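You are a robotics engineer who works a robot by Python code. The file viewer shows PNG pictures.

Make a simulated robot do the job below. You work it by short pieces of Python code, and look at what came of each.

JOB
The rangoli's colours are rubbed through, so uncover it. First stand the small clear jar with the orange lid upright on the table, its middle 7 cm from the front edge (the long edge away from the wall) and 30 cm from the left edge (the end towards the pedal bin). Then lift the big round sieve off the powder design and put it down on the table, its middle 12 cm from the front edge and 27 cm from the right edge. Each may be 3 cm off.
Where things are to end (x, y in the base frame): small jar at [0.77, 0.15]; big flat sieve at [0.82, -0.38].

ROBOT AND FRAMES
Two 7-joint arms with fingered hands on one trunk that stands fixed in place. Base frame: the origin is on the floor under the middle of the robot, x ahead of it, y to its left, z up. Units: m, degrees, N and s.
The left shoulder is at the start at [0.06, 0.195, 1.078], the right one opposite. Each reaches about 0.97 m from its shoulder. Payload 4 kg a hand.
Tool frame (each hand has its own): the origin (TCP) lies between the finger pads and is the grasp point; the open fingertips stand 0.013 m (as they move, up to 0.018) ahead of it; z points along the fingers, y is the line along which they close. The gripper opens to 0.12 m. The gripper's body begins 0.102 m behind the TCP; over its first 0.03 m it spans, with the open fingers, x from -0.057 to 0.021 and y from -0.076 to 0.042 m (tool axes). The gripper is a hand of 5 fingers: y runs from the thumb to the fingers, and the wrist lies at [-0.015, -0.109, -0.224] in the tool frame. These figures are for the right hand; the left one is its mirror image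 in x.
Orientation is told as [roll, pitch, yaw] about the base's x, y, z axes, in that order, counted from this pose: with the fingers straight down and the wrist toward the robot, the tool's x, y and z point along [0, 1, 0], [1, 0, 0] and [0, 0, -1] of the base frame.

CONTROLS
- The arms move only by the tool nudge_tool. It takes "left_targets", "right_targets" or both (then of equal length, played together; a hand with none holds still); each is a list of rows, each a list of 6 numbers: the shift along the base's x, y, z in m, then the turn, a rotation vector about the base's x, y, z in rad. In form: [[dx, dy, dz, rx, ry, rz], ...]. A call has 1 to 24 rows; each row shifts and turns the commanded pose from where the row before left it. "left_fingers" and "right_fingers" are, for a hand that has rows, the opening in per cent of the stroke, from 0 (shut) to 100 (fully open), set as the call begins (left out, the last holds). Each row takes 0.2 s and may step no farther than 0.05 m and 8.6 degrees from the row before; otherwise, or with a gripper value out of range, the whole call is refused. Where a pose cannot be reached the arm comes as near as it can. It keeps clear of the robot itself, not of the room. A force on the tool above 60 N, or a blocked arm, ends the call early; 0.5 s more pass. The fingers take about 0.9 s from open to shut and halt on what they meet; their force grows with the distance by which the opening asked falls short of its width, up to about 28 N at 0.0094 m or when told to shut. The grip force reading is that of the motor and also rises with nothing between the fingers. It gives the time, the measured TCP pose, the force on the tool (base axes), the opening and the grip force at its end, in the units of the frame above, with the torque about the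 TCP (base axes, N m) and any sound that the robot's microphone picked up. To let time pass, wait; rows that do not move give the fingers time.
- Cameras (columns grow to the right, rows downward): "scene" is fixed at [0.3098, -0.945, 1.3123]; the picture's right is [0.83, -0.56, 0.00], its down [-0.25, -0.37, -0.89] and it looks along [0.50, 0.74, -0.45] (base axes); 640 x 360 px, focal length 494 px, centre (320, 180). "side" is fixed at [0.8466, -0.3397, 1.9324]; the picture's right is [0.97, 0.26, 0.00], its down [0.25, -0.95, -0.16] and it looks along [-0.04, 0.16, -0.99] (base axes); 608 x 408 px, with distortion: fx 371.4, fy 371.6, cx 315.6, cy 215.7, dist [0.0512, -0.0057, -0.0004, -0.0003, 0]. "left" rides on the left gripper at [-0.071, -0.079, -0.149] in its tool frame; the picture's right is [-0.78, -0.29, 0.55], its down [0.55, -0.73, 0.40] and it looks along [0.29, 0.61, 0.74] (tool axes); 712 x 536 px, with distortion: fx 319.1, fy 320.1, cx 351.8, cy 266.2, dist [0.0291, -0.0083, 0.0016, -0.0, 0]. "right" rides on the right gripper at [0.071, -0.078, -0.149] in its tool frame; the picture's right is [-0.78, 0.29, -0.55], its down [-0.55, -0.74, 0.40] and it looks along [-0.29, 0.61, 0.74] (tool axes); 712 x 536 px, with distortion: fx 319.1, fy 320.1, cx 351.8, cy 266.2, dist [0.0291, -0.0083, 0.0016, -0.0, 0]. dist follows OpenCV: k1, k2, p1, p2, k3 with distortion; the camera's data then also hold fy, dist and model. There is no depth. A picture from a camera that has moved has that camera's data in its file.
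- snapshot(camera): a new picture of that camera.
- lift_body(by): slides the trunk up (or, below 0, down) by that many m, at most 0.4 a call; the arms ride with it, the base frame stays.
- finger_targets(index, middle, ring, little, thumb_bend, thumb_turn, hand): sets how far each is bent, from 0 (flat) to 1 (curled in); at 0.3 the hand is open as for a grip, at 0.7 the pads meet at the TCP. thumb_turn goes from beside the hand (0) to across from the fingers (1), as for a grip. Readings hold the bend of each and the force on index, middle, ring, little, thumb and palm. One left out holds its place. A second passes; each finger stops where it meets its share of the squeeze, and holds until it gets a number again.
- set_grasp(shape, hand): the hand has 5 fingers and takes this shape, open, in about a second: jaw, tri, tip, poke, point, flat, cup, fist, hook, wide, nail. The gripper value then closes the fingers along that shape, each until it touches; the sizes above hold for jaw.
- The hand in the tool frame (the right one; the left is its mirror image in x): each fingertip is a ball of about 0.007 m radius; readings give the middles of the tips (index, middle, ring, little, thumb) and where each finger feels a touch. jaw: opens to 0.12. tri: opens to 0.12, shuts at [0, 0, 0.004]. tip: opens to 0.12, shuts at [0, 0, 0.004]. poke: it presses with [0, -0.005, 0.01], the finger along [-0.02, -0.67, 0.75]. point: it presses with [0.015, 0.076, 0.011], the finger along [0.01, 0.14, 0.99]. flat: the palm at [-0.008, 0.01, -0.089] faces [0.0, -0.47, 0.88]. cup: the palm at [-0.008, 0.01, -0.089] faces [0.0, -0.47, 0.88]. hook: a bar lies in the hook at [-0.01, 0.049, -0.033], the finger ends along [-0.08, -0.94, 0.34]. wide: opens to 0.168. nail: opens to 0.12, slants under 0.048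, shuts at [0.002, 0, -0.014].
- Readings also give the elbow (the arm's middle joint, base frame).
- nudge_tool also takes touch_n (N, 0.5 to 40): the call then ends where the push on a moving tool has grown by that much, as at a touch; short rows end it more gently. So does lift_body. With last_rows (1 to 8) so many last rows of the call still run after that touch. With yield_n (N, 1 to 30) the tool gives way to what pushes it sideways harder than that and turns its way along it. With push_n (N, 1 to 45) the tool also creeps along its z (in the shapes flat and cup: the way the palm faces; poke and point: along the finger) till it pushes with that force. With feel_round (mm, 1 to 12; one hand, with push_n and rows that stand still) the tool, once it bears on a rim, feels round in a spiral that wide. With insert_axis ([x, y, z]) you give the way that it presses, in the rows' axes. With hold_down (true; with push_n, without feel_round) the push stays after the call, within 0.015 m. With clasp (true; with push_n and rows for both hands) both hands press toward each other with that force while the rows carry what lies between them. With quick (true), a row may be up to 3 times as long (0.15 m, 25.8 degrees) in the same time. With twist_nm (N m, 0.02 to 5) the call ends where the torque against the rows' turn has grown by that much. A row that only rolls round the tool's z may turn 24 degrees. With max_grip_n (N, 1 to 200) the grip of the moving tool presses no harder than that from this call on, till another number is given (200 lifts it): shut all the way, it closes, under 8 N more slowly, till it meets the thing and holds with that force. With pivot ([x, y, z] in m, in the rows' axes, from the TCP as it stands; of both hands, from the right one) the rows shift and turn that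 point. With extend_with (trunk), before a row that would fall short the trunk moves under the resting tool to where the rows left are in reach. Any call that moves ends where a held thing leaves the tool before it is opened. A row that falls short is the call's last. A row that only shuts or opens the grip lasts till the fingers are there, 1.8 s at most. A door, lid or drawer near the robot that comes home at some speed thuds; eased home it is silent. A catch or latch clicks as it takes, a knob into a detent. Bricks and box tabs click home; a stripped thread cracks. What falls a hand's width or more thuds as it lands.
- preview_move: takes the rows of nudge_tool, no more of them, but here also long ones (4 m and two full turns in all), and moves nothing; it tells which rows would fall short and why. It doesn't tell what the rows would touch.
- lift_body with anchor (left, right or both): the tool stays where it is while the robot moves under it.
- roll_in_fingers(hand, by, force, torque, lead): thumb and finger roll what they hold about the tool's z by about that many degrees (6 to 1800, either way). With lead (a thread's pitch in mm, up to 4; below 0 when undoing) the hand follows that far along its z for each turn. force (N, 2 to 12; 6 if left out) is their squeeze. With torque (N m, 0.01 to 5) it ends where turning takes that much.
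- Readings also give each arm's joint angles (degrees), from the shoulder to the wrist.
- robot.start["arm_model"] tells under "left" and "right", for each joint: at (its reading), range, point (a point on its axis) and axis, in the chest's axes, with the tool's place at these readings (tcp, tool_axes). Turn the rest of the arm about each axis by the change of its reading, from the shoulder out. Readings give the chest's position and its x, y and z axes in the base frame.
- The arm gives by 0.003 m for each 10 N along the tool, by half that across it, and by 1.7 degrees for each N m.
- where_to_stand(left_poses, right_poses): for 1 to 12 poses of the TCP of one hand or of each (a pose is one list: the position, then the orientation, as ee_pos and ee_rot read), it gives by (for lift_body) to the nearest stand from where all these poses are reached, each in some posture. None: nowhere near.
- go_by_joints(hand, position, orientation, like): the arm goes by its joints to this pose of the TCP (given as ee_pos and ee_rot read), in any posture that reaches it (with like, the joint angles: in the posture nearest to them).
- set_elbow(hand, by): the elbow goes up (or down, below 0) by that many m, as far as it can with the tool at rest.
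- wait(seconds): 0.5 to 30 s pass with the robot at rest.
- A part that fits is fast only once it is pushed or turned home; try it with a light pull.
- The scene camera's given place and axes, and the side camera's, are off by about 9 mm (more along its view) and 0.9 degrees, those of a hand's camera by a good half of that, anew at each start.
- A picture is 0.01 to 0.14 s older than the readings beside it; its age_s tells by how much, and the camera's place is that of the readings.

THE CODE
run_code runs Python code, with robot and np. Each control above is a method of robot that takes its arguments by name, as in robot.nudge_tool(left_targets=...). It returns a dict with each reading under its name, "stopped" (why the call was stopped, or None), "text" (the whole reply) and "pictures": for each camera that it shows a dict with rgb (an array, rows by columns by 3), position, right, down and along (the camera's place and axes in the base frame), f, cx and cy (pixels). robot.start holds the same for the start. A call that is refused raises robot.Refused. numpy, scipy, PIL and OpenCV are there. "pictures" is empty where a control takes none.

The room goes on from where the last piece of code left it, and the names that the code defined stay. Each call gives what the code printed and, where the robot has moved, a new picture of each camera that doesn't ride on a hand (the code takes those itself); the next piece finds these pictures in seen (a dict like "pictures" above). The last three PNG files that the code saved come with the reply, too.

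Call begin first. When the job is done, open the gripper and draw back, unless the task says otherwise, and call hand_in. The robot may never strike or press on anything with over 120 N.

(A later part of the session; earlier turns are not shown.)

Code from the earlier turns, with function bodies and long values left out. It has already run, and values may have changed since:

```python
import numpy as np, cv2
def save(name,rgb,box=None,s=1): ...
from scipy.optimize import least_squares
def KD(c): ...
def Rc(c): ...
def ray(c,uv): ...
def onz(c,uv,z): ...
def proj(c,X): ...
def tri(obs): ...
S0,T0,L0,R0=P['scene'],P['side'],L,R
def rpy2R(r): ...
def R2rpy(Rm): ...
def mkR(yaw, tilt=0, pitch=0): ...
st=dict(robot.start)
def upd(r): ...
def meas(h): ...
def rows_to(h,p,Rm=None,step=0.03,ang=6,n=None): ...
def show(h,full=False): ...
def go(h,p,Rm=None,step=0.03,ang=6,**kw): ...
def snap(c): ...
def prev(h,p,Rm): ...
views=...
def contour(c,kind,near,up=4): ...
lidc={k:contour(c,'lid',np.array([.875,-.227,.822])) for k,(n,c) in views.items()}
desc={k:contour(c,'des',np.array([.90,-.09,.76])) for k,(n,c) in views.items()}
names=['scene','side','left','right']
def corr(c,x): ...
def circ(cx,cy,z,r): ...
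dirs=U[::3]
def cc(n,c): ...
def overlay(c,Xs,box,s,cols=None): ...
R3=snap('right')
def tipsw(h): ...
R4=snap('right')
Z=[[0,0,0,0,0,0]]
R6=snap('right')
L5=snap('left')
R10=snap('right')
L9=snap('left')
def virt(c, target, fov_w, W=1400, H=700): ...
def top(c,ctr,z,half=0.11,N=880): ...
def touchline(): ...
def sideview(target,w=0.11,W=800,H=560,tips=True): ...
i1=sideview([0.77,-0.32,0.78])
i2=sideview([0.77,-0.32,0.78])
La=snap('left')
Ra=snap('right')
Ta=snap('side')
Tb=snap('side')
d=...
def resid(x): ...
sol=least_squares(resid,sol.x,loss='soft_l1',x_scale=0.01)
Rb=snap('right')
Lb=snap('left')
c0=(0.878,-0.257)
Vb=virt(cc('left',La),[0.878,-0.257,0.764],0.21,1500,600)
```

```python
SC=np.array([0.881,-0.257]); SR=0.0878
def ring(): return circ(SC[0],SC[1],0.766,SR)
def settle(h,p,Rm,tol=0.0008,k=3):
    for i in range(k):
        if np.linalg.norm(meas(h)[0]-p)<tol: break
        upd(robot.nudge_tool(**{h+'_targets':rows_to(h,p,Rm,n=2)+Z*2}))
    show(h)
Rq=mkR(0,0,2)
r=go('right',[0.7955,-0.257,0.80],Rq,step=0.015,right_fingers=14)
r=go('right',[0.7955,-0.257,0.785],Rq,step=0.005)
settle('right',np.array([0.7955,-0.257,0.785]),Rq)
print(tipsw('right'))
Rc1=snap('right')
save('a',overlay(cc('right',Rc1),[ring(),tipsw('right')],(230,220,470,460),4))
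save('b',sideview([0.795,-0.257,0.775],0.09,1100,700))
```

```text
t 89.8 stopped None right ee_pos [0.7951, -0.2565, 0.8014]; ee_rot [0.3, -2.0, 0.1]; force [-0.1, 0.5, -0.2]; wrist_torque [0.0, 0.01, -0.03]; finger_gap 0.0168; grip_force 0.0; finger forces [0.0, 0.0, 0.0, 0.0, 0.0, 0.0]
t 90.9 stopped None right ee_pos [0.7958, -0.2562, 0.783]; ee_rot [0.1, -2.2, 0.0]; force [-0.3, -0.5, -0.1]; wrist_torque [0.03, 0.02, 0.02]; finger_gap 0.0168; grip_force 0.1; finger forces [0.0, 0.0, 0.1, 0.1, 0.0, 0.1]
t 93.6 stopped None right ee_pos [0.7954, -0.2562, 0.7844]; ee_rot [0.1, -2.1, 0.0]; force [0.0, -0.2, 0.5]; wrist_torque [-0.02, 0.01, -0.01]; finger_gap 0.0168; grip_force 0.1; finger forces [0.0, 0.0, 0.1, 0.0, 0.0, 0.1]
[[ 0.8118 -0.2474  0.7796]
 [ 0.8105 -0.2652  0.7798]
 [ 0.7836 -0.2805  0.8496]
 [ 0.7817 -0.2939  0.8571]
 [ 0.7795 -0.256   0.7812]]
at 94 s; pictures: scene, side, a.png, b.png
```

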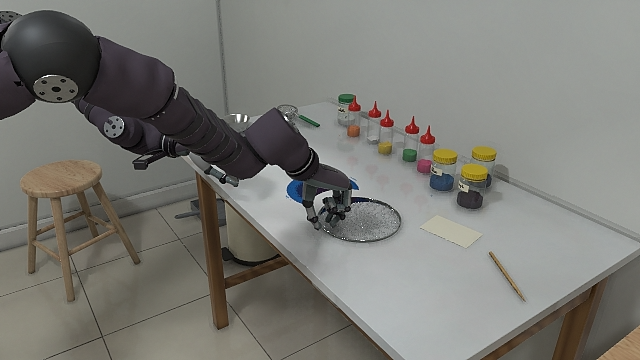

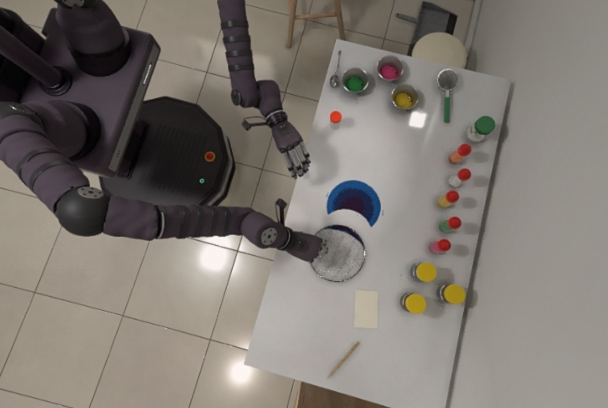

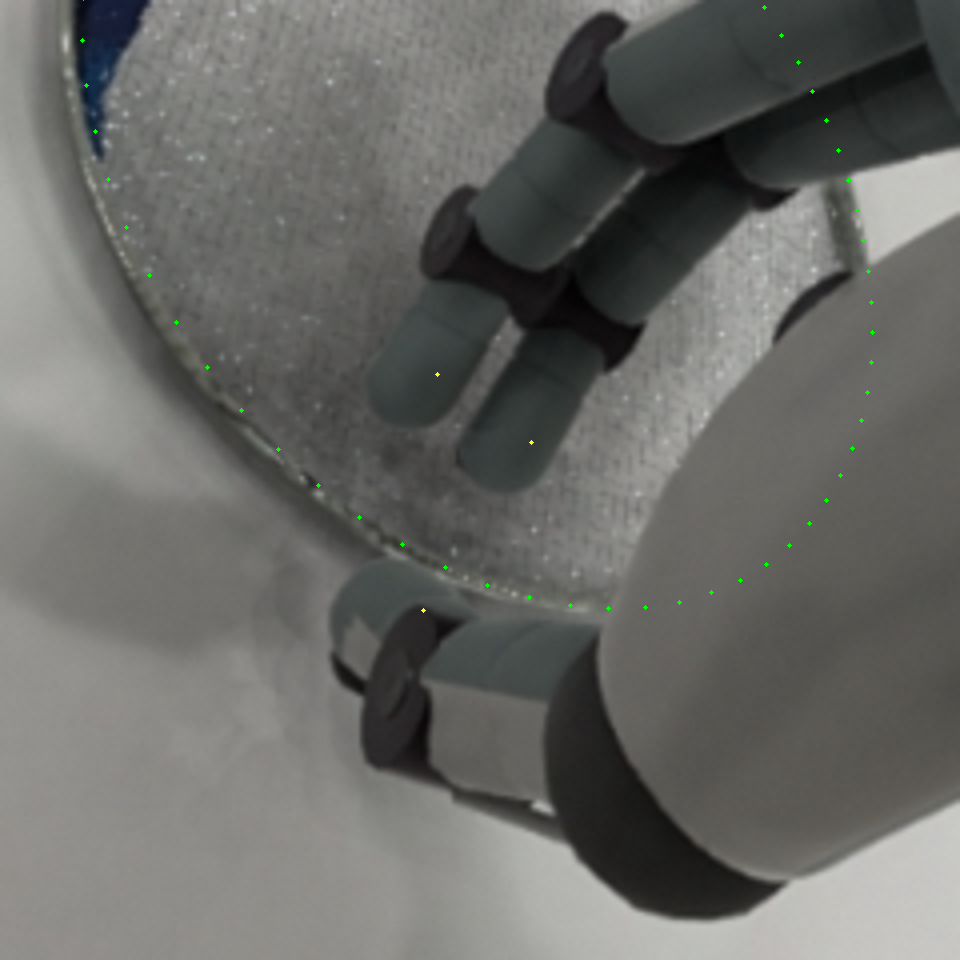

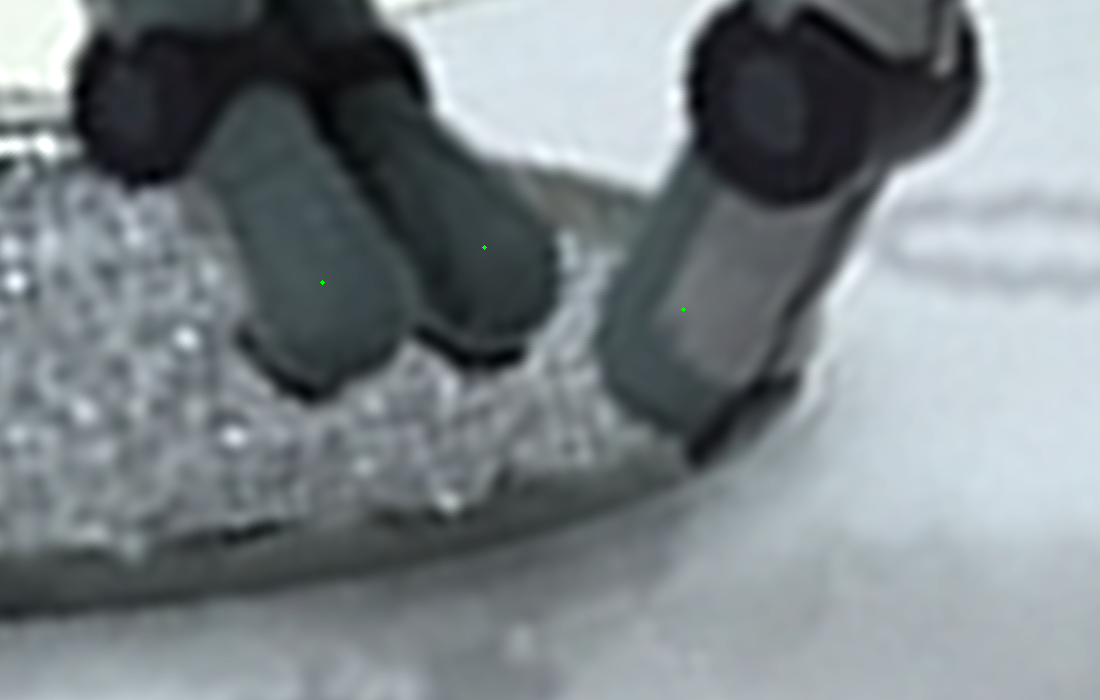

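```python
r=upd(robot.nudge_tool(right_targets=[[0,0,-0.001,0,0,0]]*8,touch_n=3)); show('right'); touchline()
for i in range(10):
    r=upd(robot.nudge_tool(right_targets=[[0,0,-0.0007,0,0,0]]+Z))
    print(st['right_ee_pos'],st['right_finger forces'],st['right_force'])
    if max(st['right_finger forces'])>0.35: break
touchline(); print(tipsw('right'))
Rc2=snap('right')
save('a',overlay(cc('right',Rc2),[ring(),tipsw('right')],(230,220,470,460),4))
save('b',sideview([0.795,-0.257,0.775],0.09,1100,700))
```

```text
t 95.7 stopped None right ee_pos [0.7962, -0.2563, 0.777]; ee_rot [0.1, -2.1, 0.0]; force [0.3, -0.9, 0.3]; wrist_torque [-0.01, -0.01, 0.0]; finger_gap 0.0168; grip_force 0.1; finger forces [0.0, 0.0, 0.0, 0.0, 0.1, 0.0]
[]
[0.7953, -0.2566, 0.7746] [0.0, 0.0, 0.0, 0.0, 0.1, 0.0] [0.0, 0.4, -0.3]
[0.7954, -0.2568, 0.7745] [0.1, 0.0, 0.1, 0.1, 0.0, 0.1] [-0.5, 0.4, 0.5]
[0.7954, -0.2562, 0.7734] [0.0, 0.0, 0.0, 0.1, 0.0, 0.0] [-0.4, 0.2, 0.7]
[0.7955, -0.2561, 0.7733] [0.1, 0.0, 0.0, 0.0, 0.0, 0.0] [-0.8, 0.2, 0.2]
[0.7956, -0.2565, 0.773] [1.6, 0.1, 0.0, 0.1, 0.1, 0.0] [0.8, -0.3, 2.0]
['right_touch: [[0.0056, 0.0154, 0.0133], -, -, -, -]']
[[ 0.8116 -0.247   0.7688]
 [ 0.8107 -0.2655  0.7684]
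 [ 0.7838 -0.2808  0.8382]
 [ 0.7819 -0.2942  0.8457]
 [ 0.7797 -0.2563  0.7698]]
at 98 s; pictures: scene, side, a.png, b.png
```

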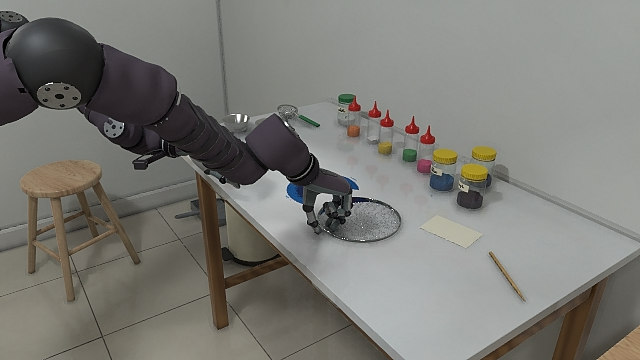

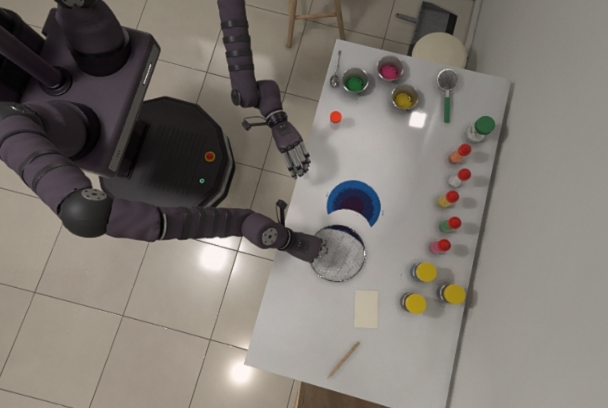

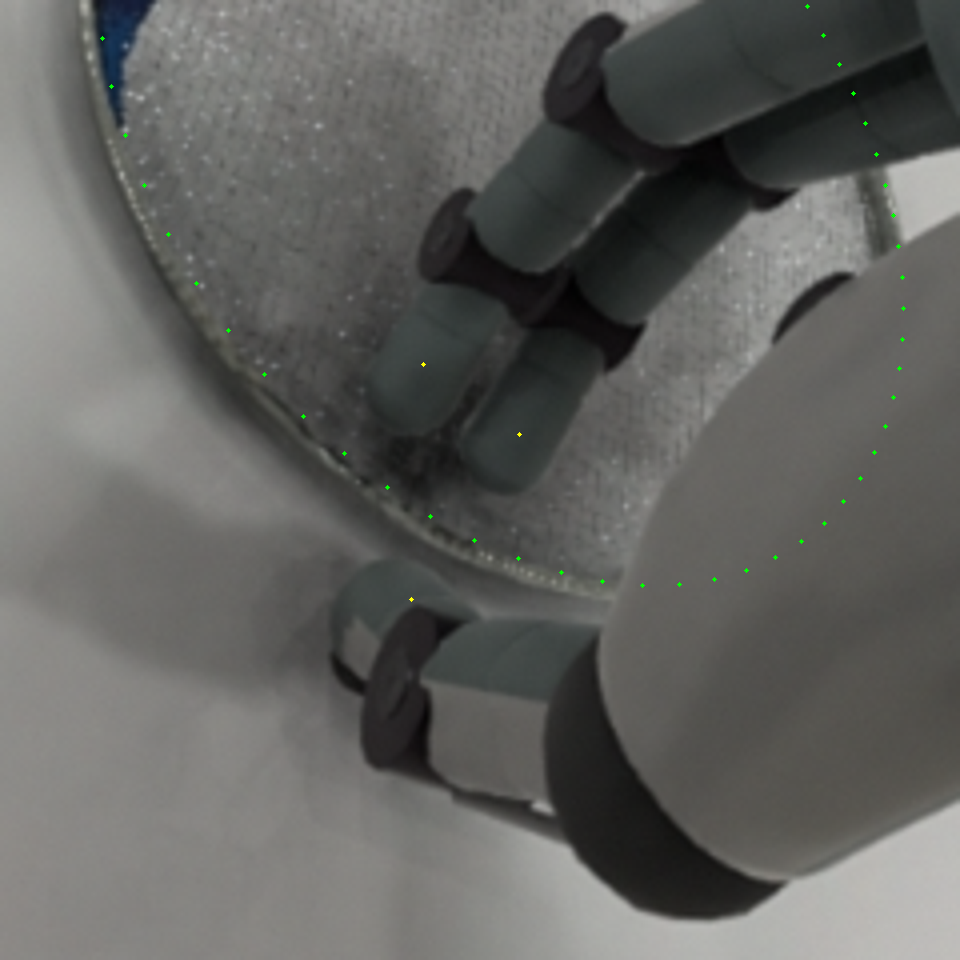

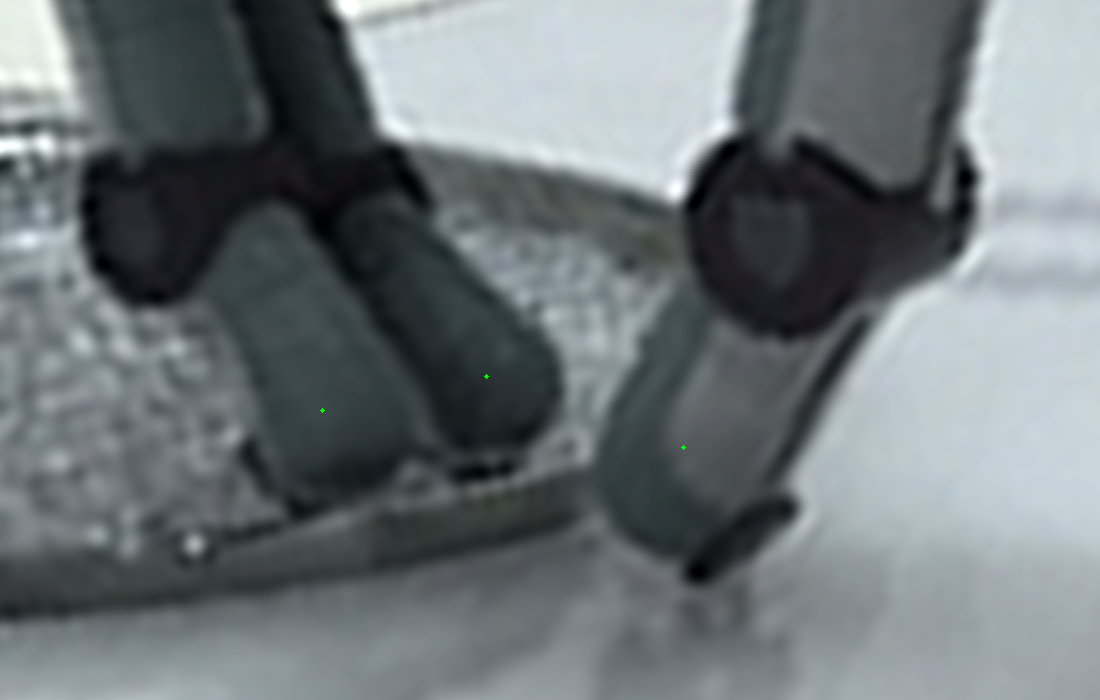

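```python
r=upd(robot.nudge_tool(right_targets=[[0,0,0.0004,0,0,0]]+Z)); show('right')
r=upd(robot.nudge_tool(right_targets=Z*8,right_fingers=0,max_grip_n=7)); show('right',True); touchline(); print(tipsw('right'))
Rc3=snap('right')
save('a',overlay(cc('right',Rc3),[ring(),tipsw('right')],(230,220,470,460),4))
save('b',sideview([0.795,-0.257,0.775],0.09,1100,700))
```

```text
t 99.0 stopped None right ee_pos [0.7967, -0.2558, 0.7729]; ee_rot [0.1, -2.1, 0.0]; force [1.3, 0.1, 2.1]; wrist_torque [-0.03, -0.04, 0.03]; finger_gap 0.0177; grip_force 0.1; finger forces [0.0, 1.4, 0.0, 0.1, 0.2, 0.1]
t 101.6 stopped None right ee_pos [0.7963, -0.2566, 0.7738]; ee_rot [0.1, -2.1, 0.1]; force [0.8, 0.6, 3.4]; wrist_torque [0.01, -0.03, 0.03]; finger_gap 0.0; grip_force 5.0; finger forces [1.6, 3.4, 0.1, 0.0, 3.9, 0.1]; bend [0.7, 0.7, 0.99, 1.0, 0.71, 1.0]; fingertips [[0.0079, 0.0054, 0.0039], [-0.0086, 0.0047, 0.0052], [-0.0244, -0.0076, -0.074], [-0.0372, -0.0089, -0.0803], [0.0002, -0.0047, 0.0026]]; joint angles [20.2, 59.7, 15.8, 81.5, -106.0, 17.7, 75.0]; elbow [0.366, -0.3407, 1.1831]
['right_touch: [[0.0072, 0.0015, 0.0073], [-0.0112, 0.001, 0.0097], -, -, [0.0006, -0.0009, 0.0066]]']
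[[ 0.8018 -0.2487  0.7701]
 [ 0.8012 -0.2652  0.7688]
 [ 0.786  -0.2811  0.8474]
 [ 0.7845 -0.294   0.8537]
 [ 0.7917 -0.2564  0.771 ]]
at 102 s; pictures: scene, side, a.png, b.png
```

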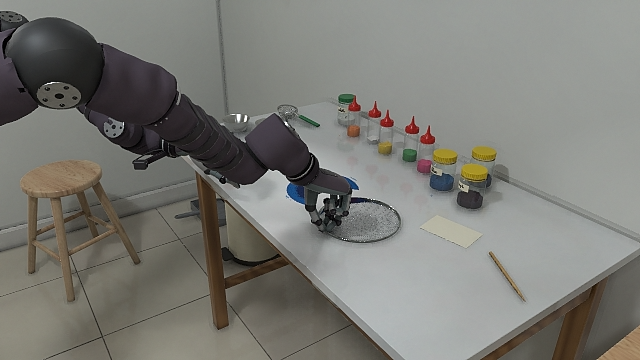

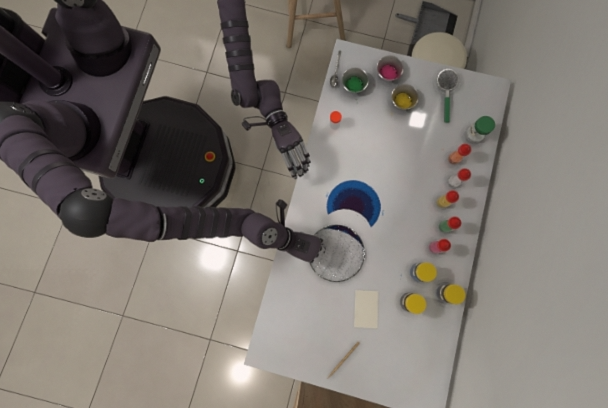

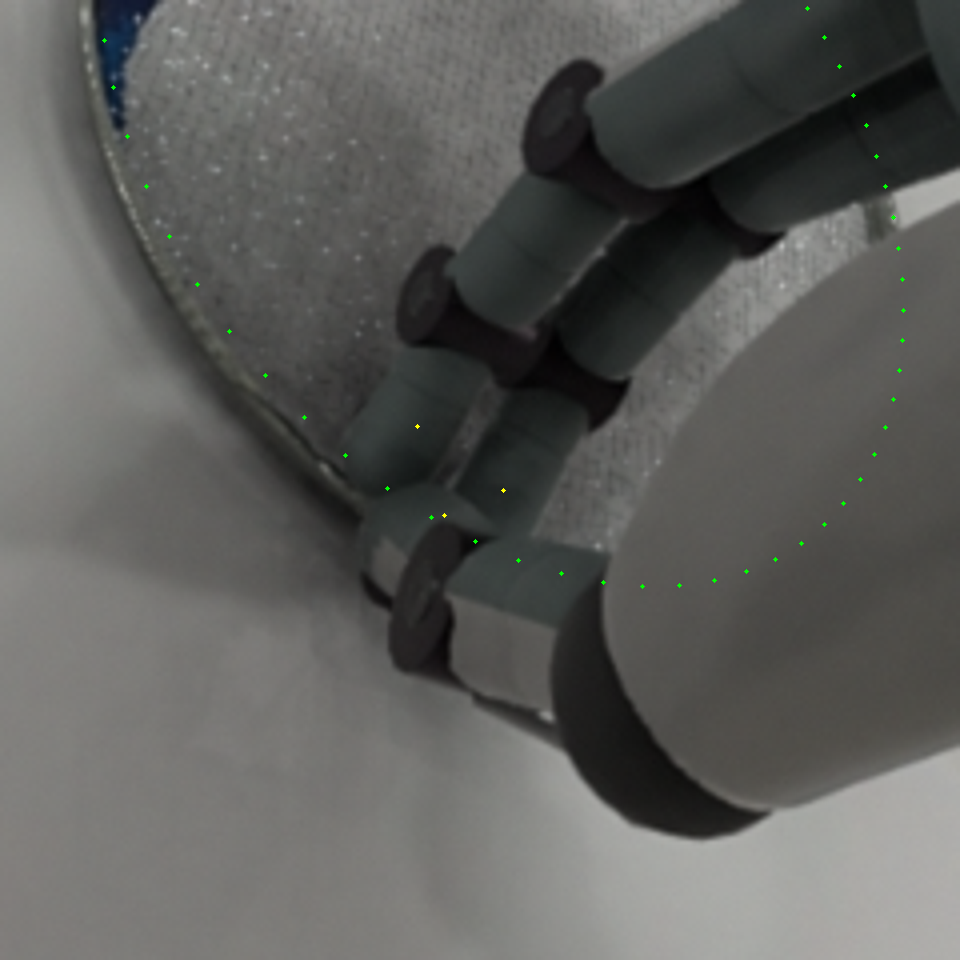

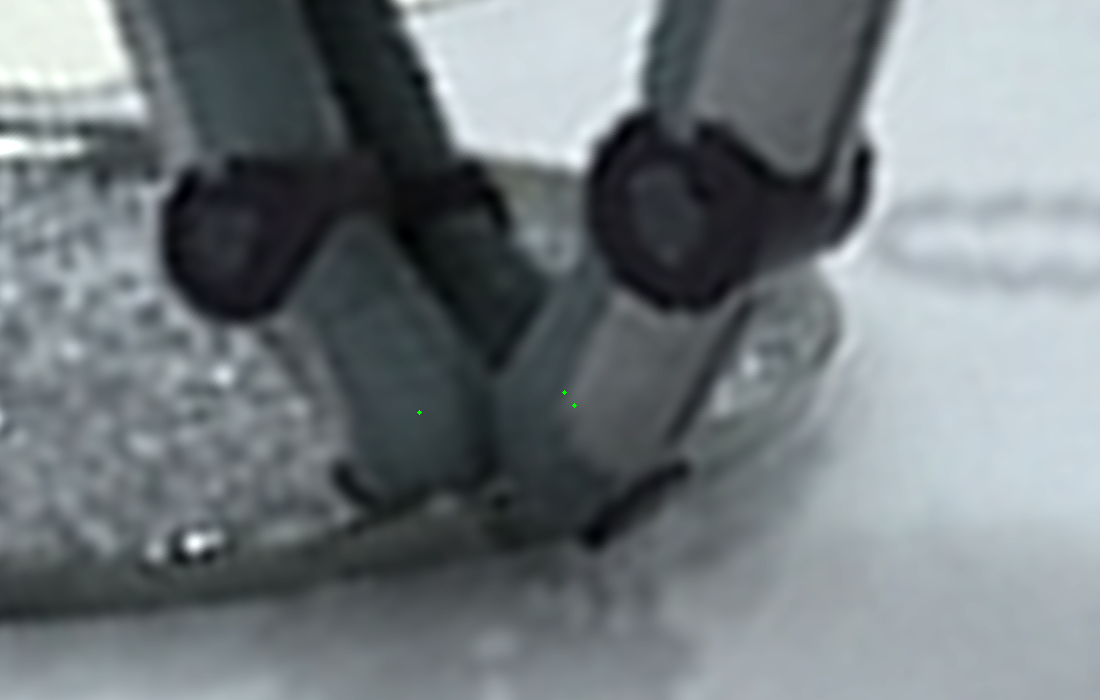

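```python
ims=[]
for i in range(2):
    r=upd(robot.nudge_tool(right_targets=[[0,0,0.001,0,0,0]]*4+Z*2)); show('right',True); touchline()
    ims.append(sideview([0.82,-0.257,0.775],0.16,1100,450))
save('b',np.vstack(ims))
Rc4=snap('right')
save('a',overlay(cc('right',Rc4),[ring(),tipsw('right')],(230,220,470,460),4))
```

```text
t 103.3 stopped None right ee_pos [0.7955, -0.2566, 0.7764]; ee_rot [0.1, -2.1, 0.0]; force [0.0, -0.2, 1.1]; wrist_torque [0.03, 0.0, -0.02]; finger_gap 0.0; grip_force 6.8; finger forces [0.0, 0.0, 0.1, 0.1, 0.1, 0.1]; bend [0.71, 0.71, 1.0, 1.0, 0.7, 1.0]; fingertips [[0.0079, 0.0054, 0.0039], [-0.0088, 0.005, 0.0041], [-0.0236, -0.0064, -0.0771], [-0.0384, -0.0063, -0.0827], [0.0, -0.003, 0.0021]]; joint angles [20.1, 59.4, 15.7, 81.5, -105.2, 17.8, 74.4]; elbow [0.3637, -0.3405, 1.1843]
[]
t 104.6 stopped None right ee_pos [0.7955, -0.2572, 0.7808]; ee_rot [0.1, -2.1, 0.0]; force [1.1, 0.1, -0.6]; wrist_torque [0.02, -0.01, -0.01]; finger_gap 0.0; grip_force 6.9; finger forces [0.0, 0.0, 0.0, 0.0, 0.1, 0.0]; bend [0.7, 0.71, 1.0, 1.0, 0.7, 1.0]; fingertips [[0.0079, 0.0054, 0.0039], [-0.0088, 0.0033, 0.0041], [-0.0243, -0.006, -0.0793], [-0.0374, -0.0071, -0.0838], [0.0, -0.003, 0.0021]]; joint angles [19.8, 58.8, 15.7, 81.9, -104.3, 17.9, 73.8]; elbow [0.3663, -0.3414, 1.1871]
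[]
at 105 s; pictures: scene, side, b.png, a.png
```

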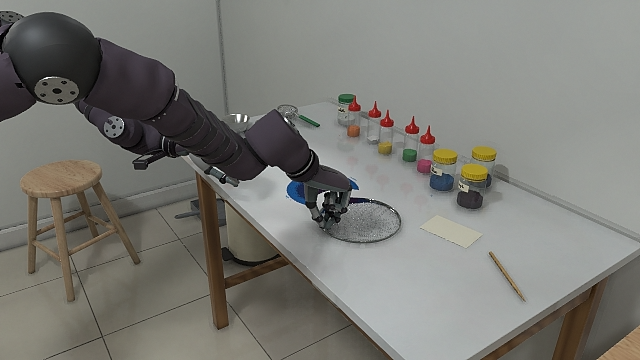

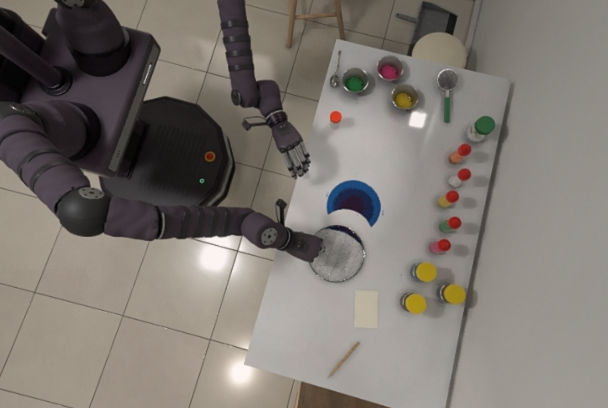

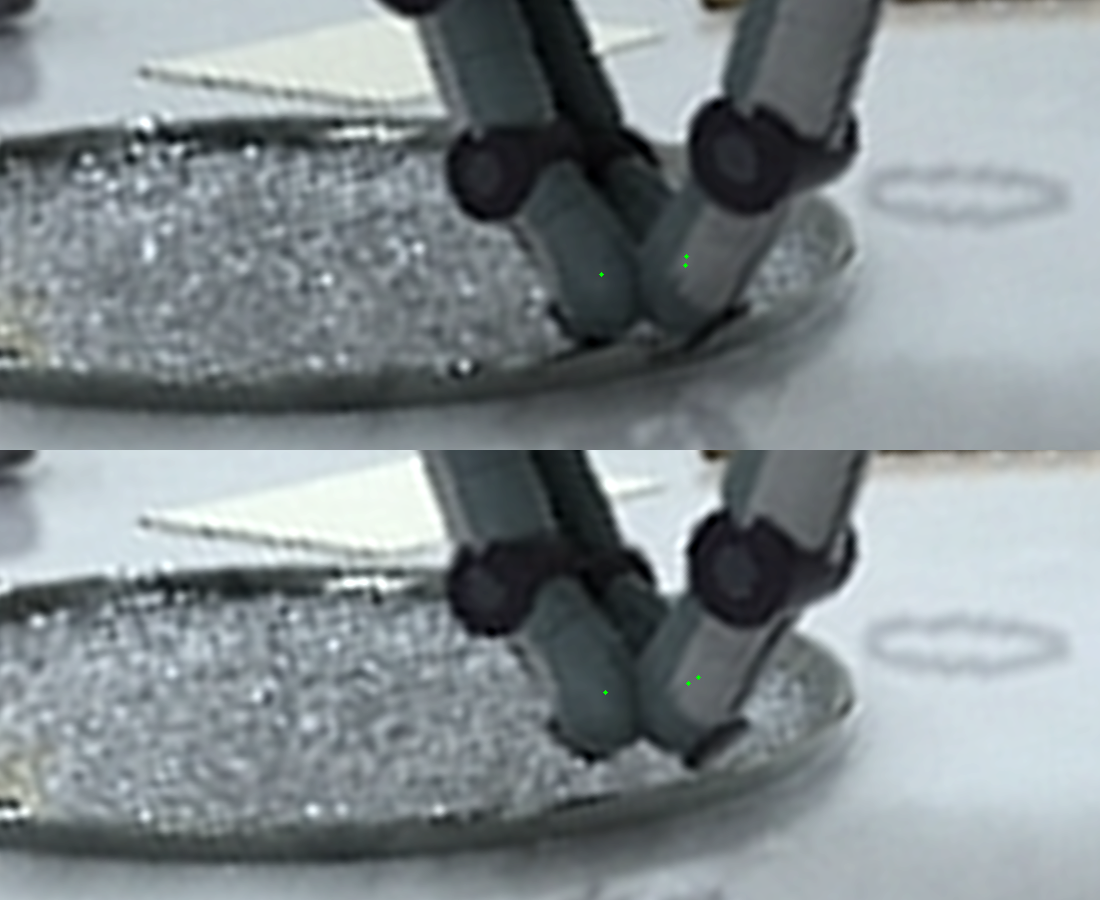

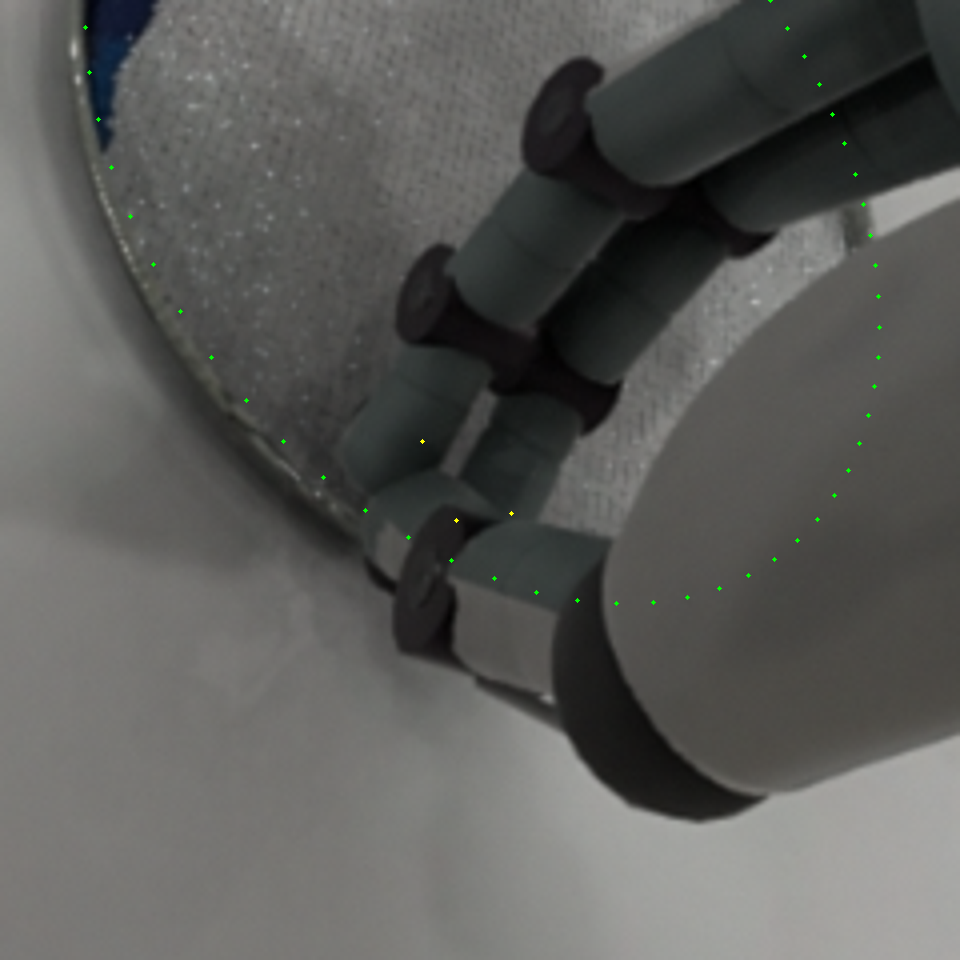

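```python
r=go('right',[0.80,-0.257,0.85],mkR(0),step=0.015)
r=upd(robot.set_grasp(shape='nail',hand='right'))
Rd=snap('right')
r=go('right',[0.793,-0.259,0.79],mkR(0),step=0.008,right_fingers=13); show('right',True)
Re=snap('right')
save('a',np.hstack([top(cc('right',Rd),SC,0.766,N=880),top(cc('right',Re),SC,0.766,N=880)]))
save('b',sideview([0.795,-0.257,0.785],0.09,1100,700))
```

```text
t 106.2 stopped None right ee_pos [0.8017, -0.2567, 0.849]; ee_rot [-0.2, -0.1, 0.0]; force [-0.8, -0.1, -0.4]; wrist_torque [-0.03, 0.01, -0.02]; finger_gap 0.0; grip_force 7.0; finger forces [0.0, 0.1, 0.1, 0.0, 0.0, 0.0]
t 110.0 stopped None right ee_pos [0.7908, -0.2596, 0.7903]; ee_rot [0.1, 0.6, -0.1]; force [-0.1, -0.5, 0.4]; wrist_torque [-0.02, 0.02, -0.03]; finger_gap 0.0177; grip_force 2.8; finger forces [0.0, 0.1, 0.0, 0.0, 0.0, 0.0]
t 110.0 stopped None right ee_pos [0.7908, -0.2596, 0.7903]; ee_rot [0.1, 0.6, -0.1]; force [-0.1, -0.5, 0.4]; wrist_torque [-0.02, 0.02, -0.03]; finger_gap 0.0177; grip_force 2.8; finger forces [0.0, 0.1, 0.0, 0.0, 0.0, 0.0]; bend [0.72, 0.93, 0.95, 0.96, 0.52, 1.0]; fingertips [[0.0008, 0.015, -0.0134], [-0.0081, -0.0083, -0.0562], [-0.0247, -0.0104, -0.0658], [-0.0373, -0.0113, -0.0734], [0.0008, -0.0168, -0.0139]]; joint angles [18.1, 57.6, 16.1, 81.1, -90.4, 20.1, 61.5]; elbow [0.3644, -0.3293, 1.1956]
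at 110 s; pictures: scene, side, a.png, b.png
```

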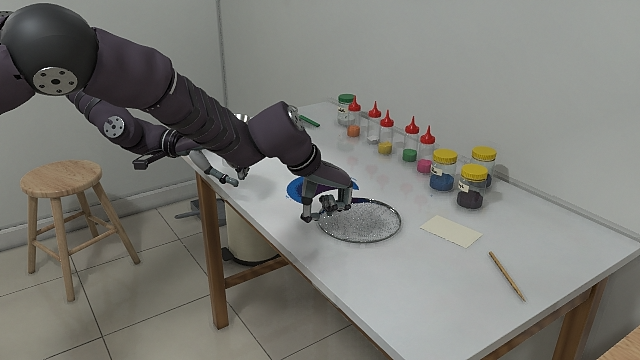

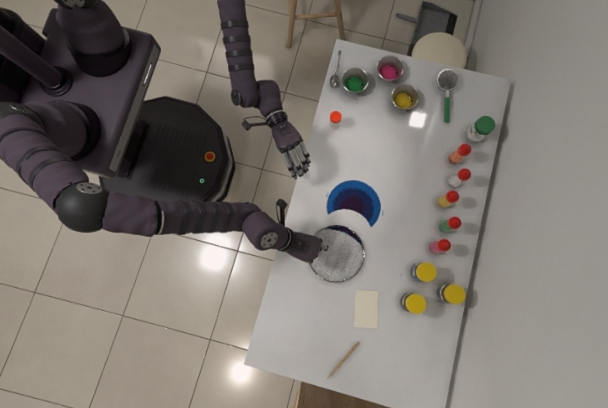

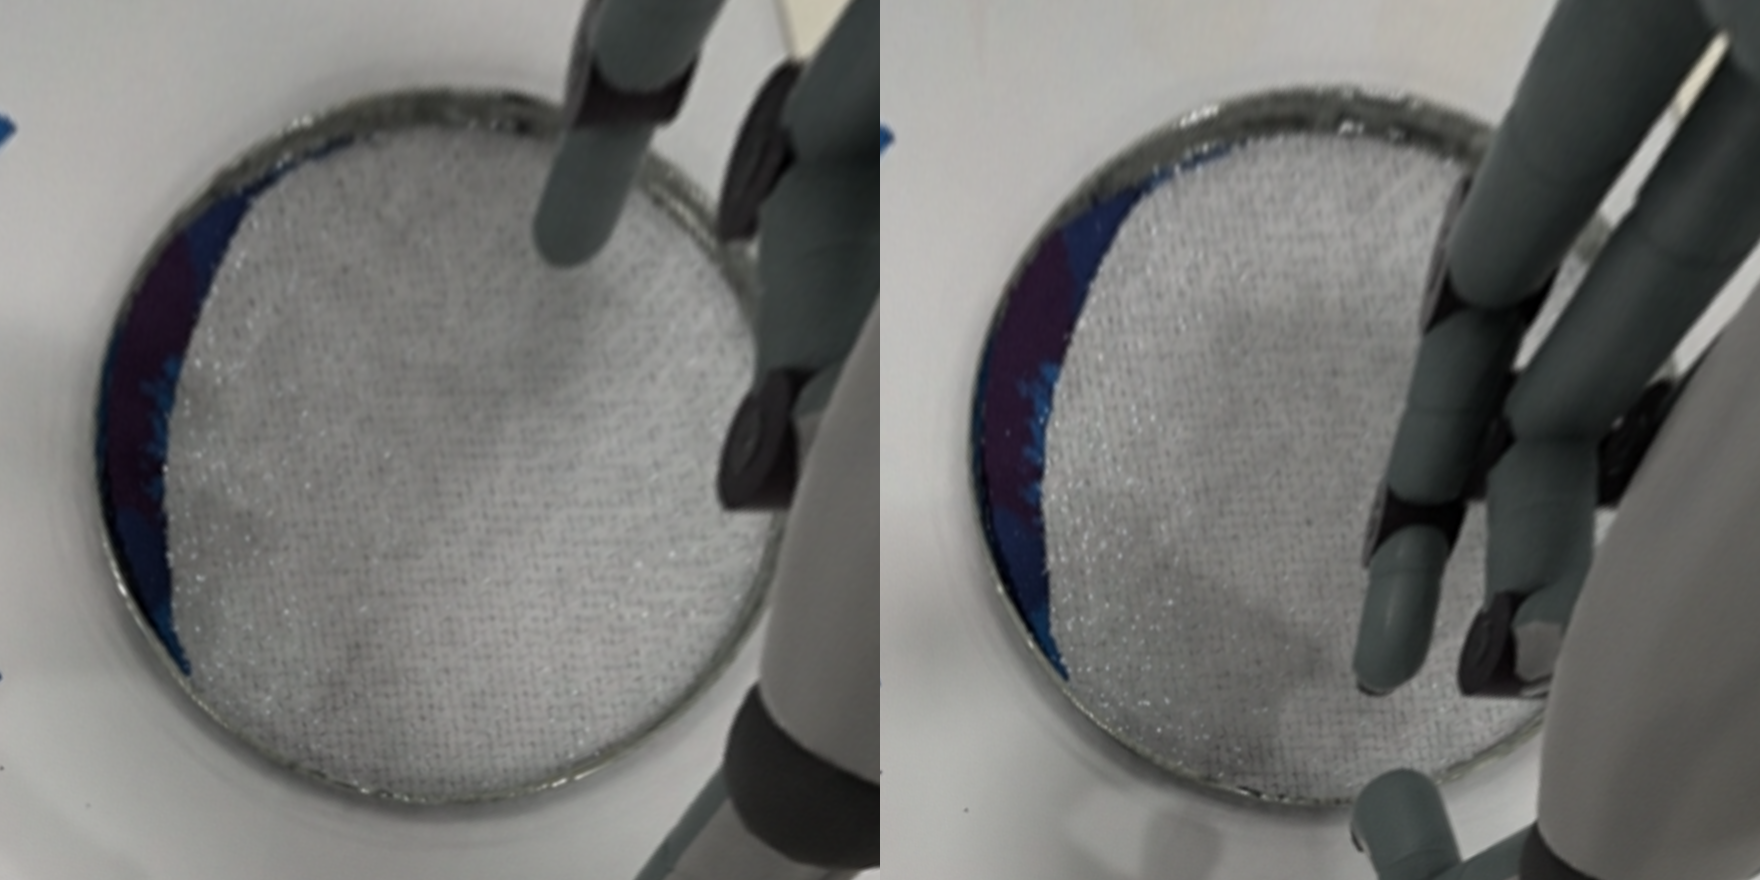

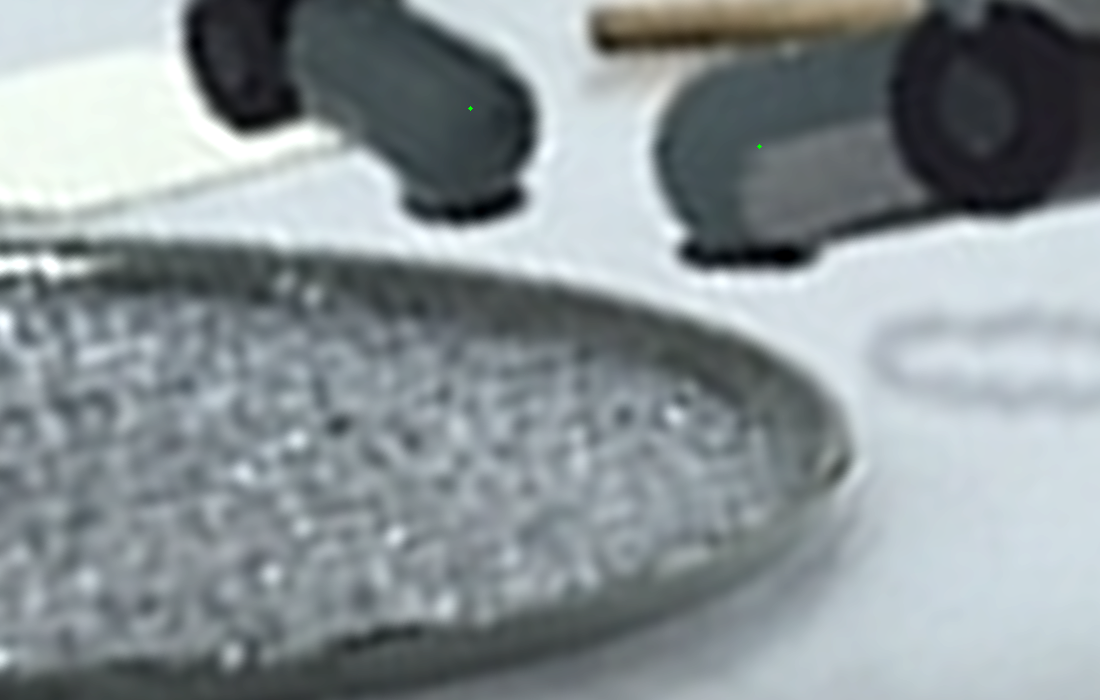

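```python
SC=np.array([0.8795,-0.2595])
Rq=mkR(0,0,1)
r=go('right',[0.7935,-0.2608,0.768],Rq,step=0.005)
settle('right',np.array([0.7935,-0.2608,0.765]),Rq)
r=upd(robot.nudge_tool(right_targets=[[0,0,-0.001,0,0,0]]*14,touch_n=2)); show('right'); touchline()
i1=sideview([0.795,-0.257,0.772],0.09,1100,500)
r=upd(robot.nudge_tool(right_targets=Z*5,push_n=3)); show('right'); touchline()
r=upd(robot.nudge_tool(right_targets=Z*10,right_fingers=0,max_grip_n=5,push_n=3)); show('right',True); touchline(); print(tipsw('right'))
i2=sideview([0.795,-0.257,0.772],0.09,1100,500)
save('b',np.vstack([i1,i2]))
Rc5=snap('right')
save('a',overlay(cc('right',Rc5),[ring(),tipsw('right')],(230,220,470,460),4))
```

```text
t 111.7 stopped None right ee_pos [0.7932, -0.2603, 0.7681]; ee_rot [-0.2, -1.1, 0.1]; force [-0.7, -0.2, -0.4]; wrist_torque [0.01, -0.02, 0.01]; finger_gap 0.0165; grip_force 0.0; finger forces [0.0, 0.1, 0.0, 0.0, 0.0, 0.0]
t 114.5 stopped None right ee_pos [0.793, -0.261, 0.7665]; ee_rot [-0.2, -0.9, 0.0]; force [0.0, -0.1, -0.7]; wrist_torque [0.0, -0.01, 0.01]; finger_gap 0.0165; grip_force 0.0; finger forces [0.0, 0.0, 0.0, 0.1, 0.0, 0.1]
t 118.0 stopped stopped in row 14 (right hand): the force on the tool changed by as much as was asked; the commanded pose now lies on the row's line, as far along as the tool got right ee_pos [0.7933, -0.2621, 0.7543]; ee_rot [-0.2, -1.0, 0.0]; force [-0.3, -0.1, 2.2]; wrist_torque [0.03, -0.01, 0.05]; finger_gap 0.016; grip_force 0.2; finger forces [1.7, 0.0, 0.1, 0.1, 0.0, 0.0]
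['right_touch: [[0.0048, 0.0105, -0.006], -, -, -, -]']
t 119.2 stopped None right ee_pos [0.7931, -0.2608, 0.7549]; ee_rot [-0.2, -1.0, 0.0]; force [0.6, 0.5, 3.0]; wrist_torque [0.01, 0.0, 0.0]; finger_gap 0.0155; grip_force 0.1; finger forces [2.9, 0.0, 0.0, 0.0, 0.0, 0.0]
['right_touch: [[0.0053, 0.0112, -0.0056], -, -, -, -]']
t 122.5 stopped None right ee_pos [0.7928, -0.2603, 0.754]; ee_rot [-0.2, -1.0, 0.0]; force [1.4, -0.2, 2.4]; wrist_torque [0.02, -0.03, 0.0]; finger_gap 0.0033; grip_force 4.8; finger forces [4.3, 0.0, 0.0, 0.0, 2.5, 0.0]; bend [0.74, 1.0, 1.0, 1.0, 0.58, 1.0]; fingertips [[0.002, 0.0078, -0.0147], [-0.0077, -0.0049, -0.0683], [-0.024, -0.0061, -0.0761], [-0.0368, -0.0081, -0.0829], [0.0022, -0.0078, -0.0153]]; joint angles [19.2, 61.1, 13.1, 80.3, -104.8, 16.3, 74.8]; elbow [0.3712, -0.3331, 1.1709]
['right_touch: [[0.0015, 0.0049, -0.0076], -, -, -, [0.0029, -0.0015, -0.0108]]']
[[ 0.8003 -0.2582  0.7688]
 [ 0.7867 -0.2678  0.8222]
 [ 0.7854 -0.284   0.8301]
 [ 0.7833 -0.2968  0.8369]
 [ 0.7847 -0.258   0.7692]]
at 123 s; pictures: scene, side, b.png, a.png
```

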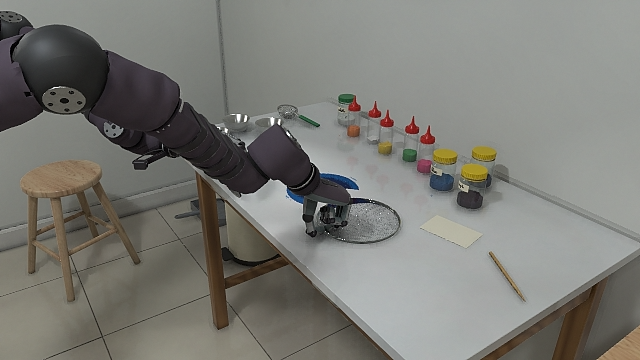

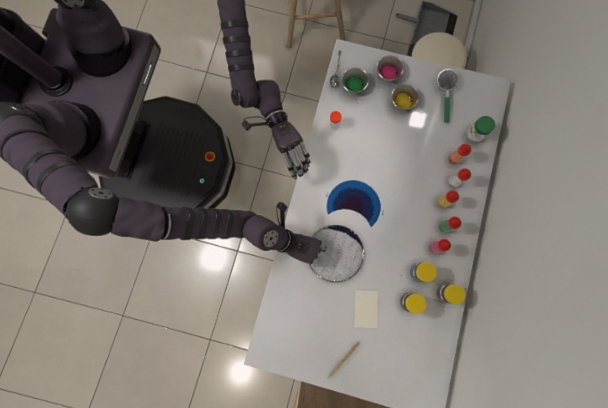

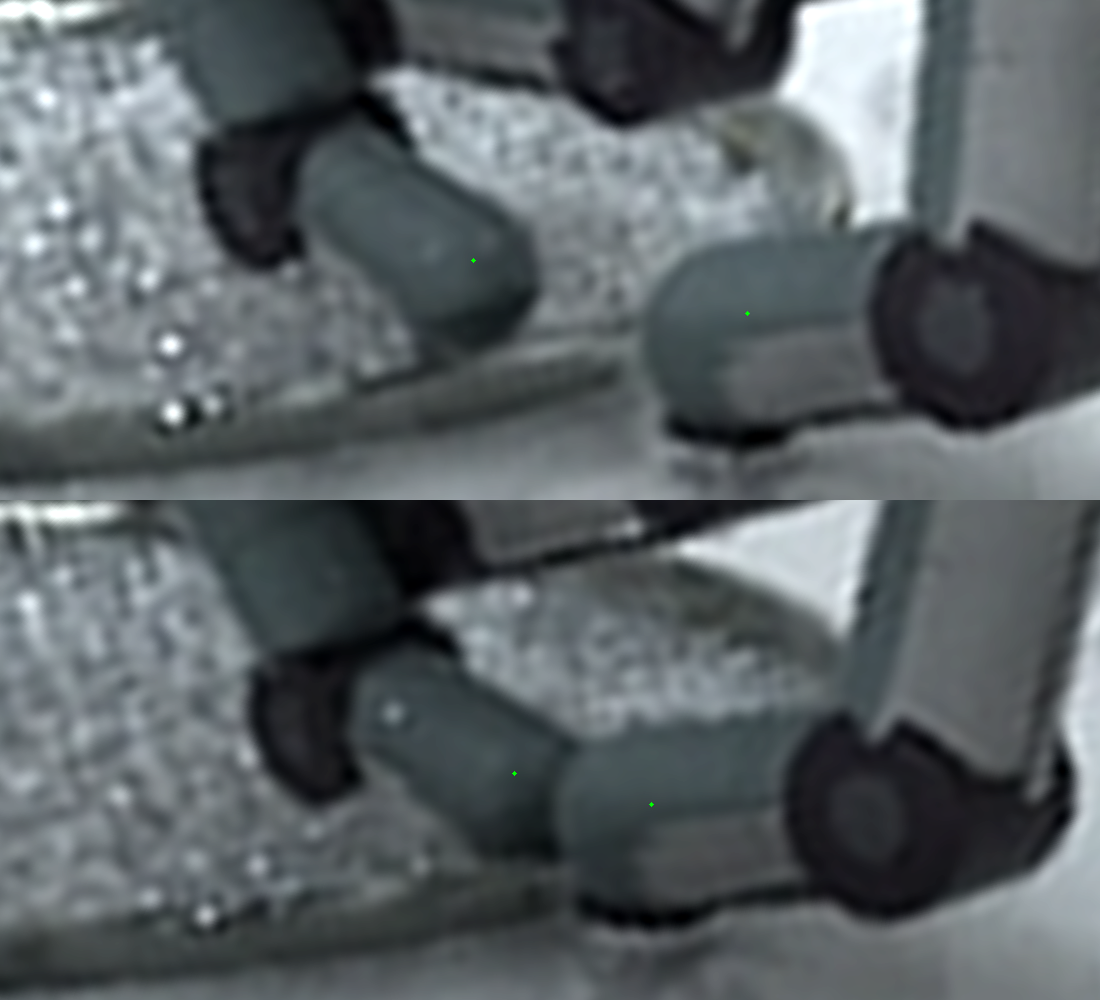

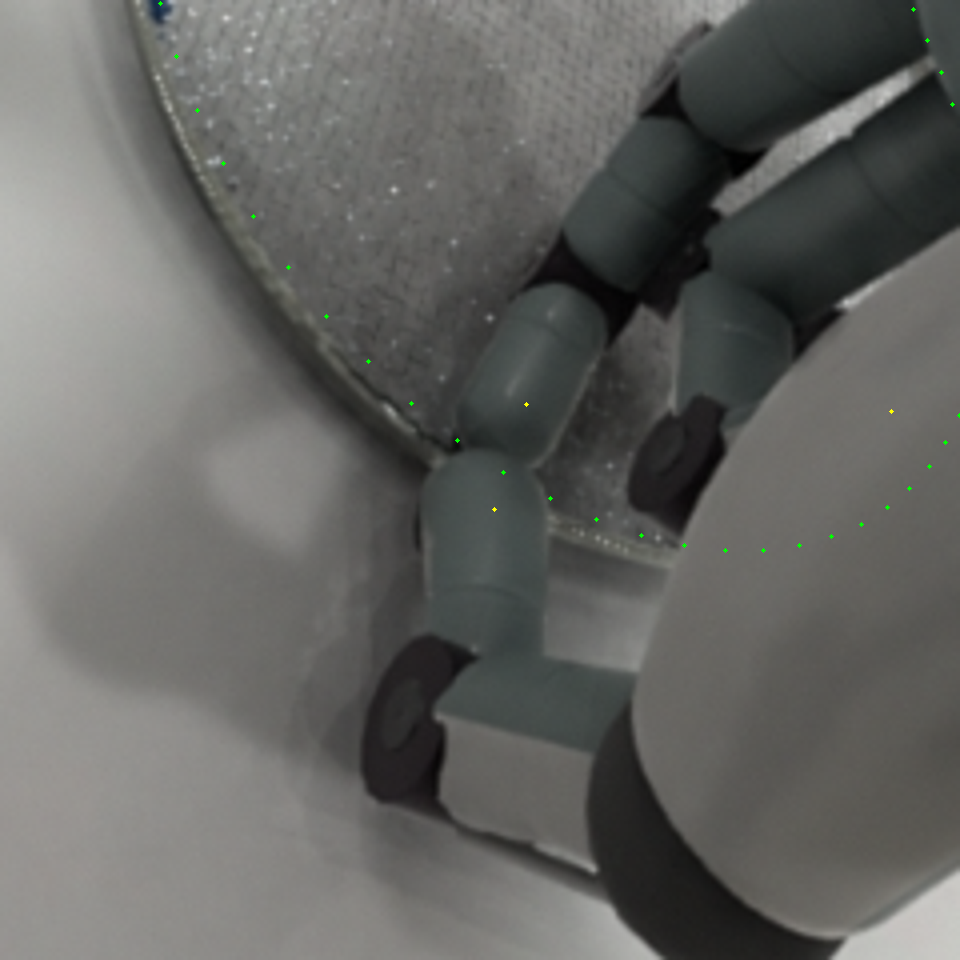

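```python
ims=[]
for i in range(2):
    r=upd(robot.nudge_tool(right_targets=[[0,0,0.001,0,0,0]]*4+Z*2)); show('right',True); touchline()
    ims.append(sideview([0.82,-0.257,0.775],0.16,1100,450))
save('b',np.vstack(ims))
Rc4=snap('right')
save('a',overlay(cc('right',Rc4),[ring(),tipsw('right')],(230,220,470,460),4))
```

```text
t 123.8 stopped None right ee_pos [0.7935, -0.2609, 0.7561]; ee_rot [-0.2, -0.9, 0.0]; force [0.5, -0.6, 0.4]; wrist_torque [0.02, 0.03, 0.02]; finger_gap 0.0016; grip_force 4.7; finger forces [1.7, 0.0, 0.1, 0.0, 2.0, 0.0]; bend [0.74, 1.0, 1.0, 1.0, 0.58, 1.0]; fingertips [[0.0019, 0.006, -0.013], [-0.0077, -0.0049, -0.0683], [-0.024, -0.0061, -0.0761], [-0.0368, -0.0081, -0.0829], [0.0022, -0.0078, -0.0153]]; joint angles [19.1, 60.8, 13.0, 80.5, -104.0, 16.4, 74.3]; elbow [0.3683, -0.3331, 1.175]
['right_touch: [[0.0001, 0.0013, -0.0083], -, -, -, [-0.0004, -0.0016, -0.0085]]']
t 125.3 stopped None right ee_pos [0.7928, -0.2605, 0.76]; ee_rot [-0.2, -0.9, 0.0]; force [0.4, 0.2, -0.3]; wrist_torque [0.0, -0.03, -0.02]; finger_gap 0.0016; grip_force 5.3; finger forces [1.9, 0.1, 0.1, 0.0, 2.0, 0.0]; bend [0.74, 1.0, 1.0, 1.0, 0.58, 1.0]; fingertips [[0.0019, 0.006, -0.013], [-0.0077, -0.0049, -0.0683], [-0.024, -0.0061, -0.0761], [-0.0368, -0.0081, -0.0829], [0.0022, -0.0078, -0.0153]]; joint angles [18.8, 60.4, 13.0, 80.7, -103.2, 16.5, 73.6]; elbow [0.3671, -0.3332, 1.1766]
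['right_touch: [[0.0006, 0.0013, -0.0097], -, -, -, [-0.0005, -0.0008, -0.0076]]']
at 125 s; pictures: scene, side, b.png, a.png
```

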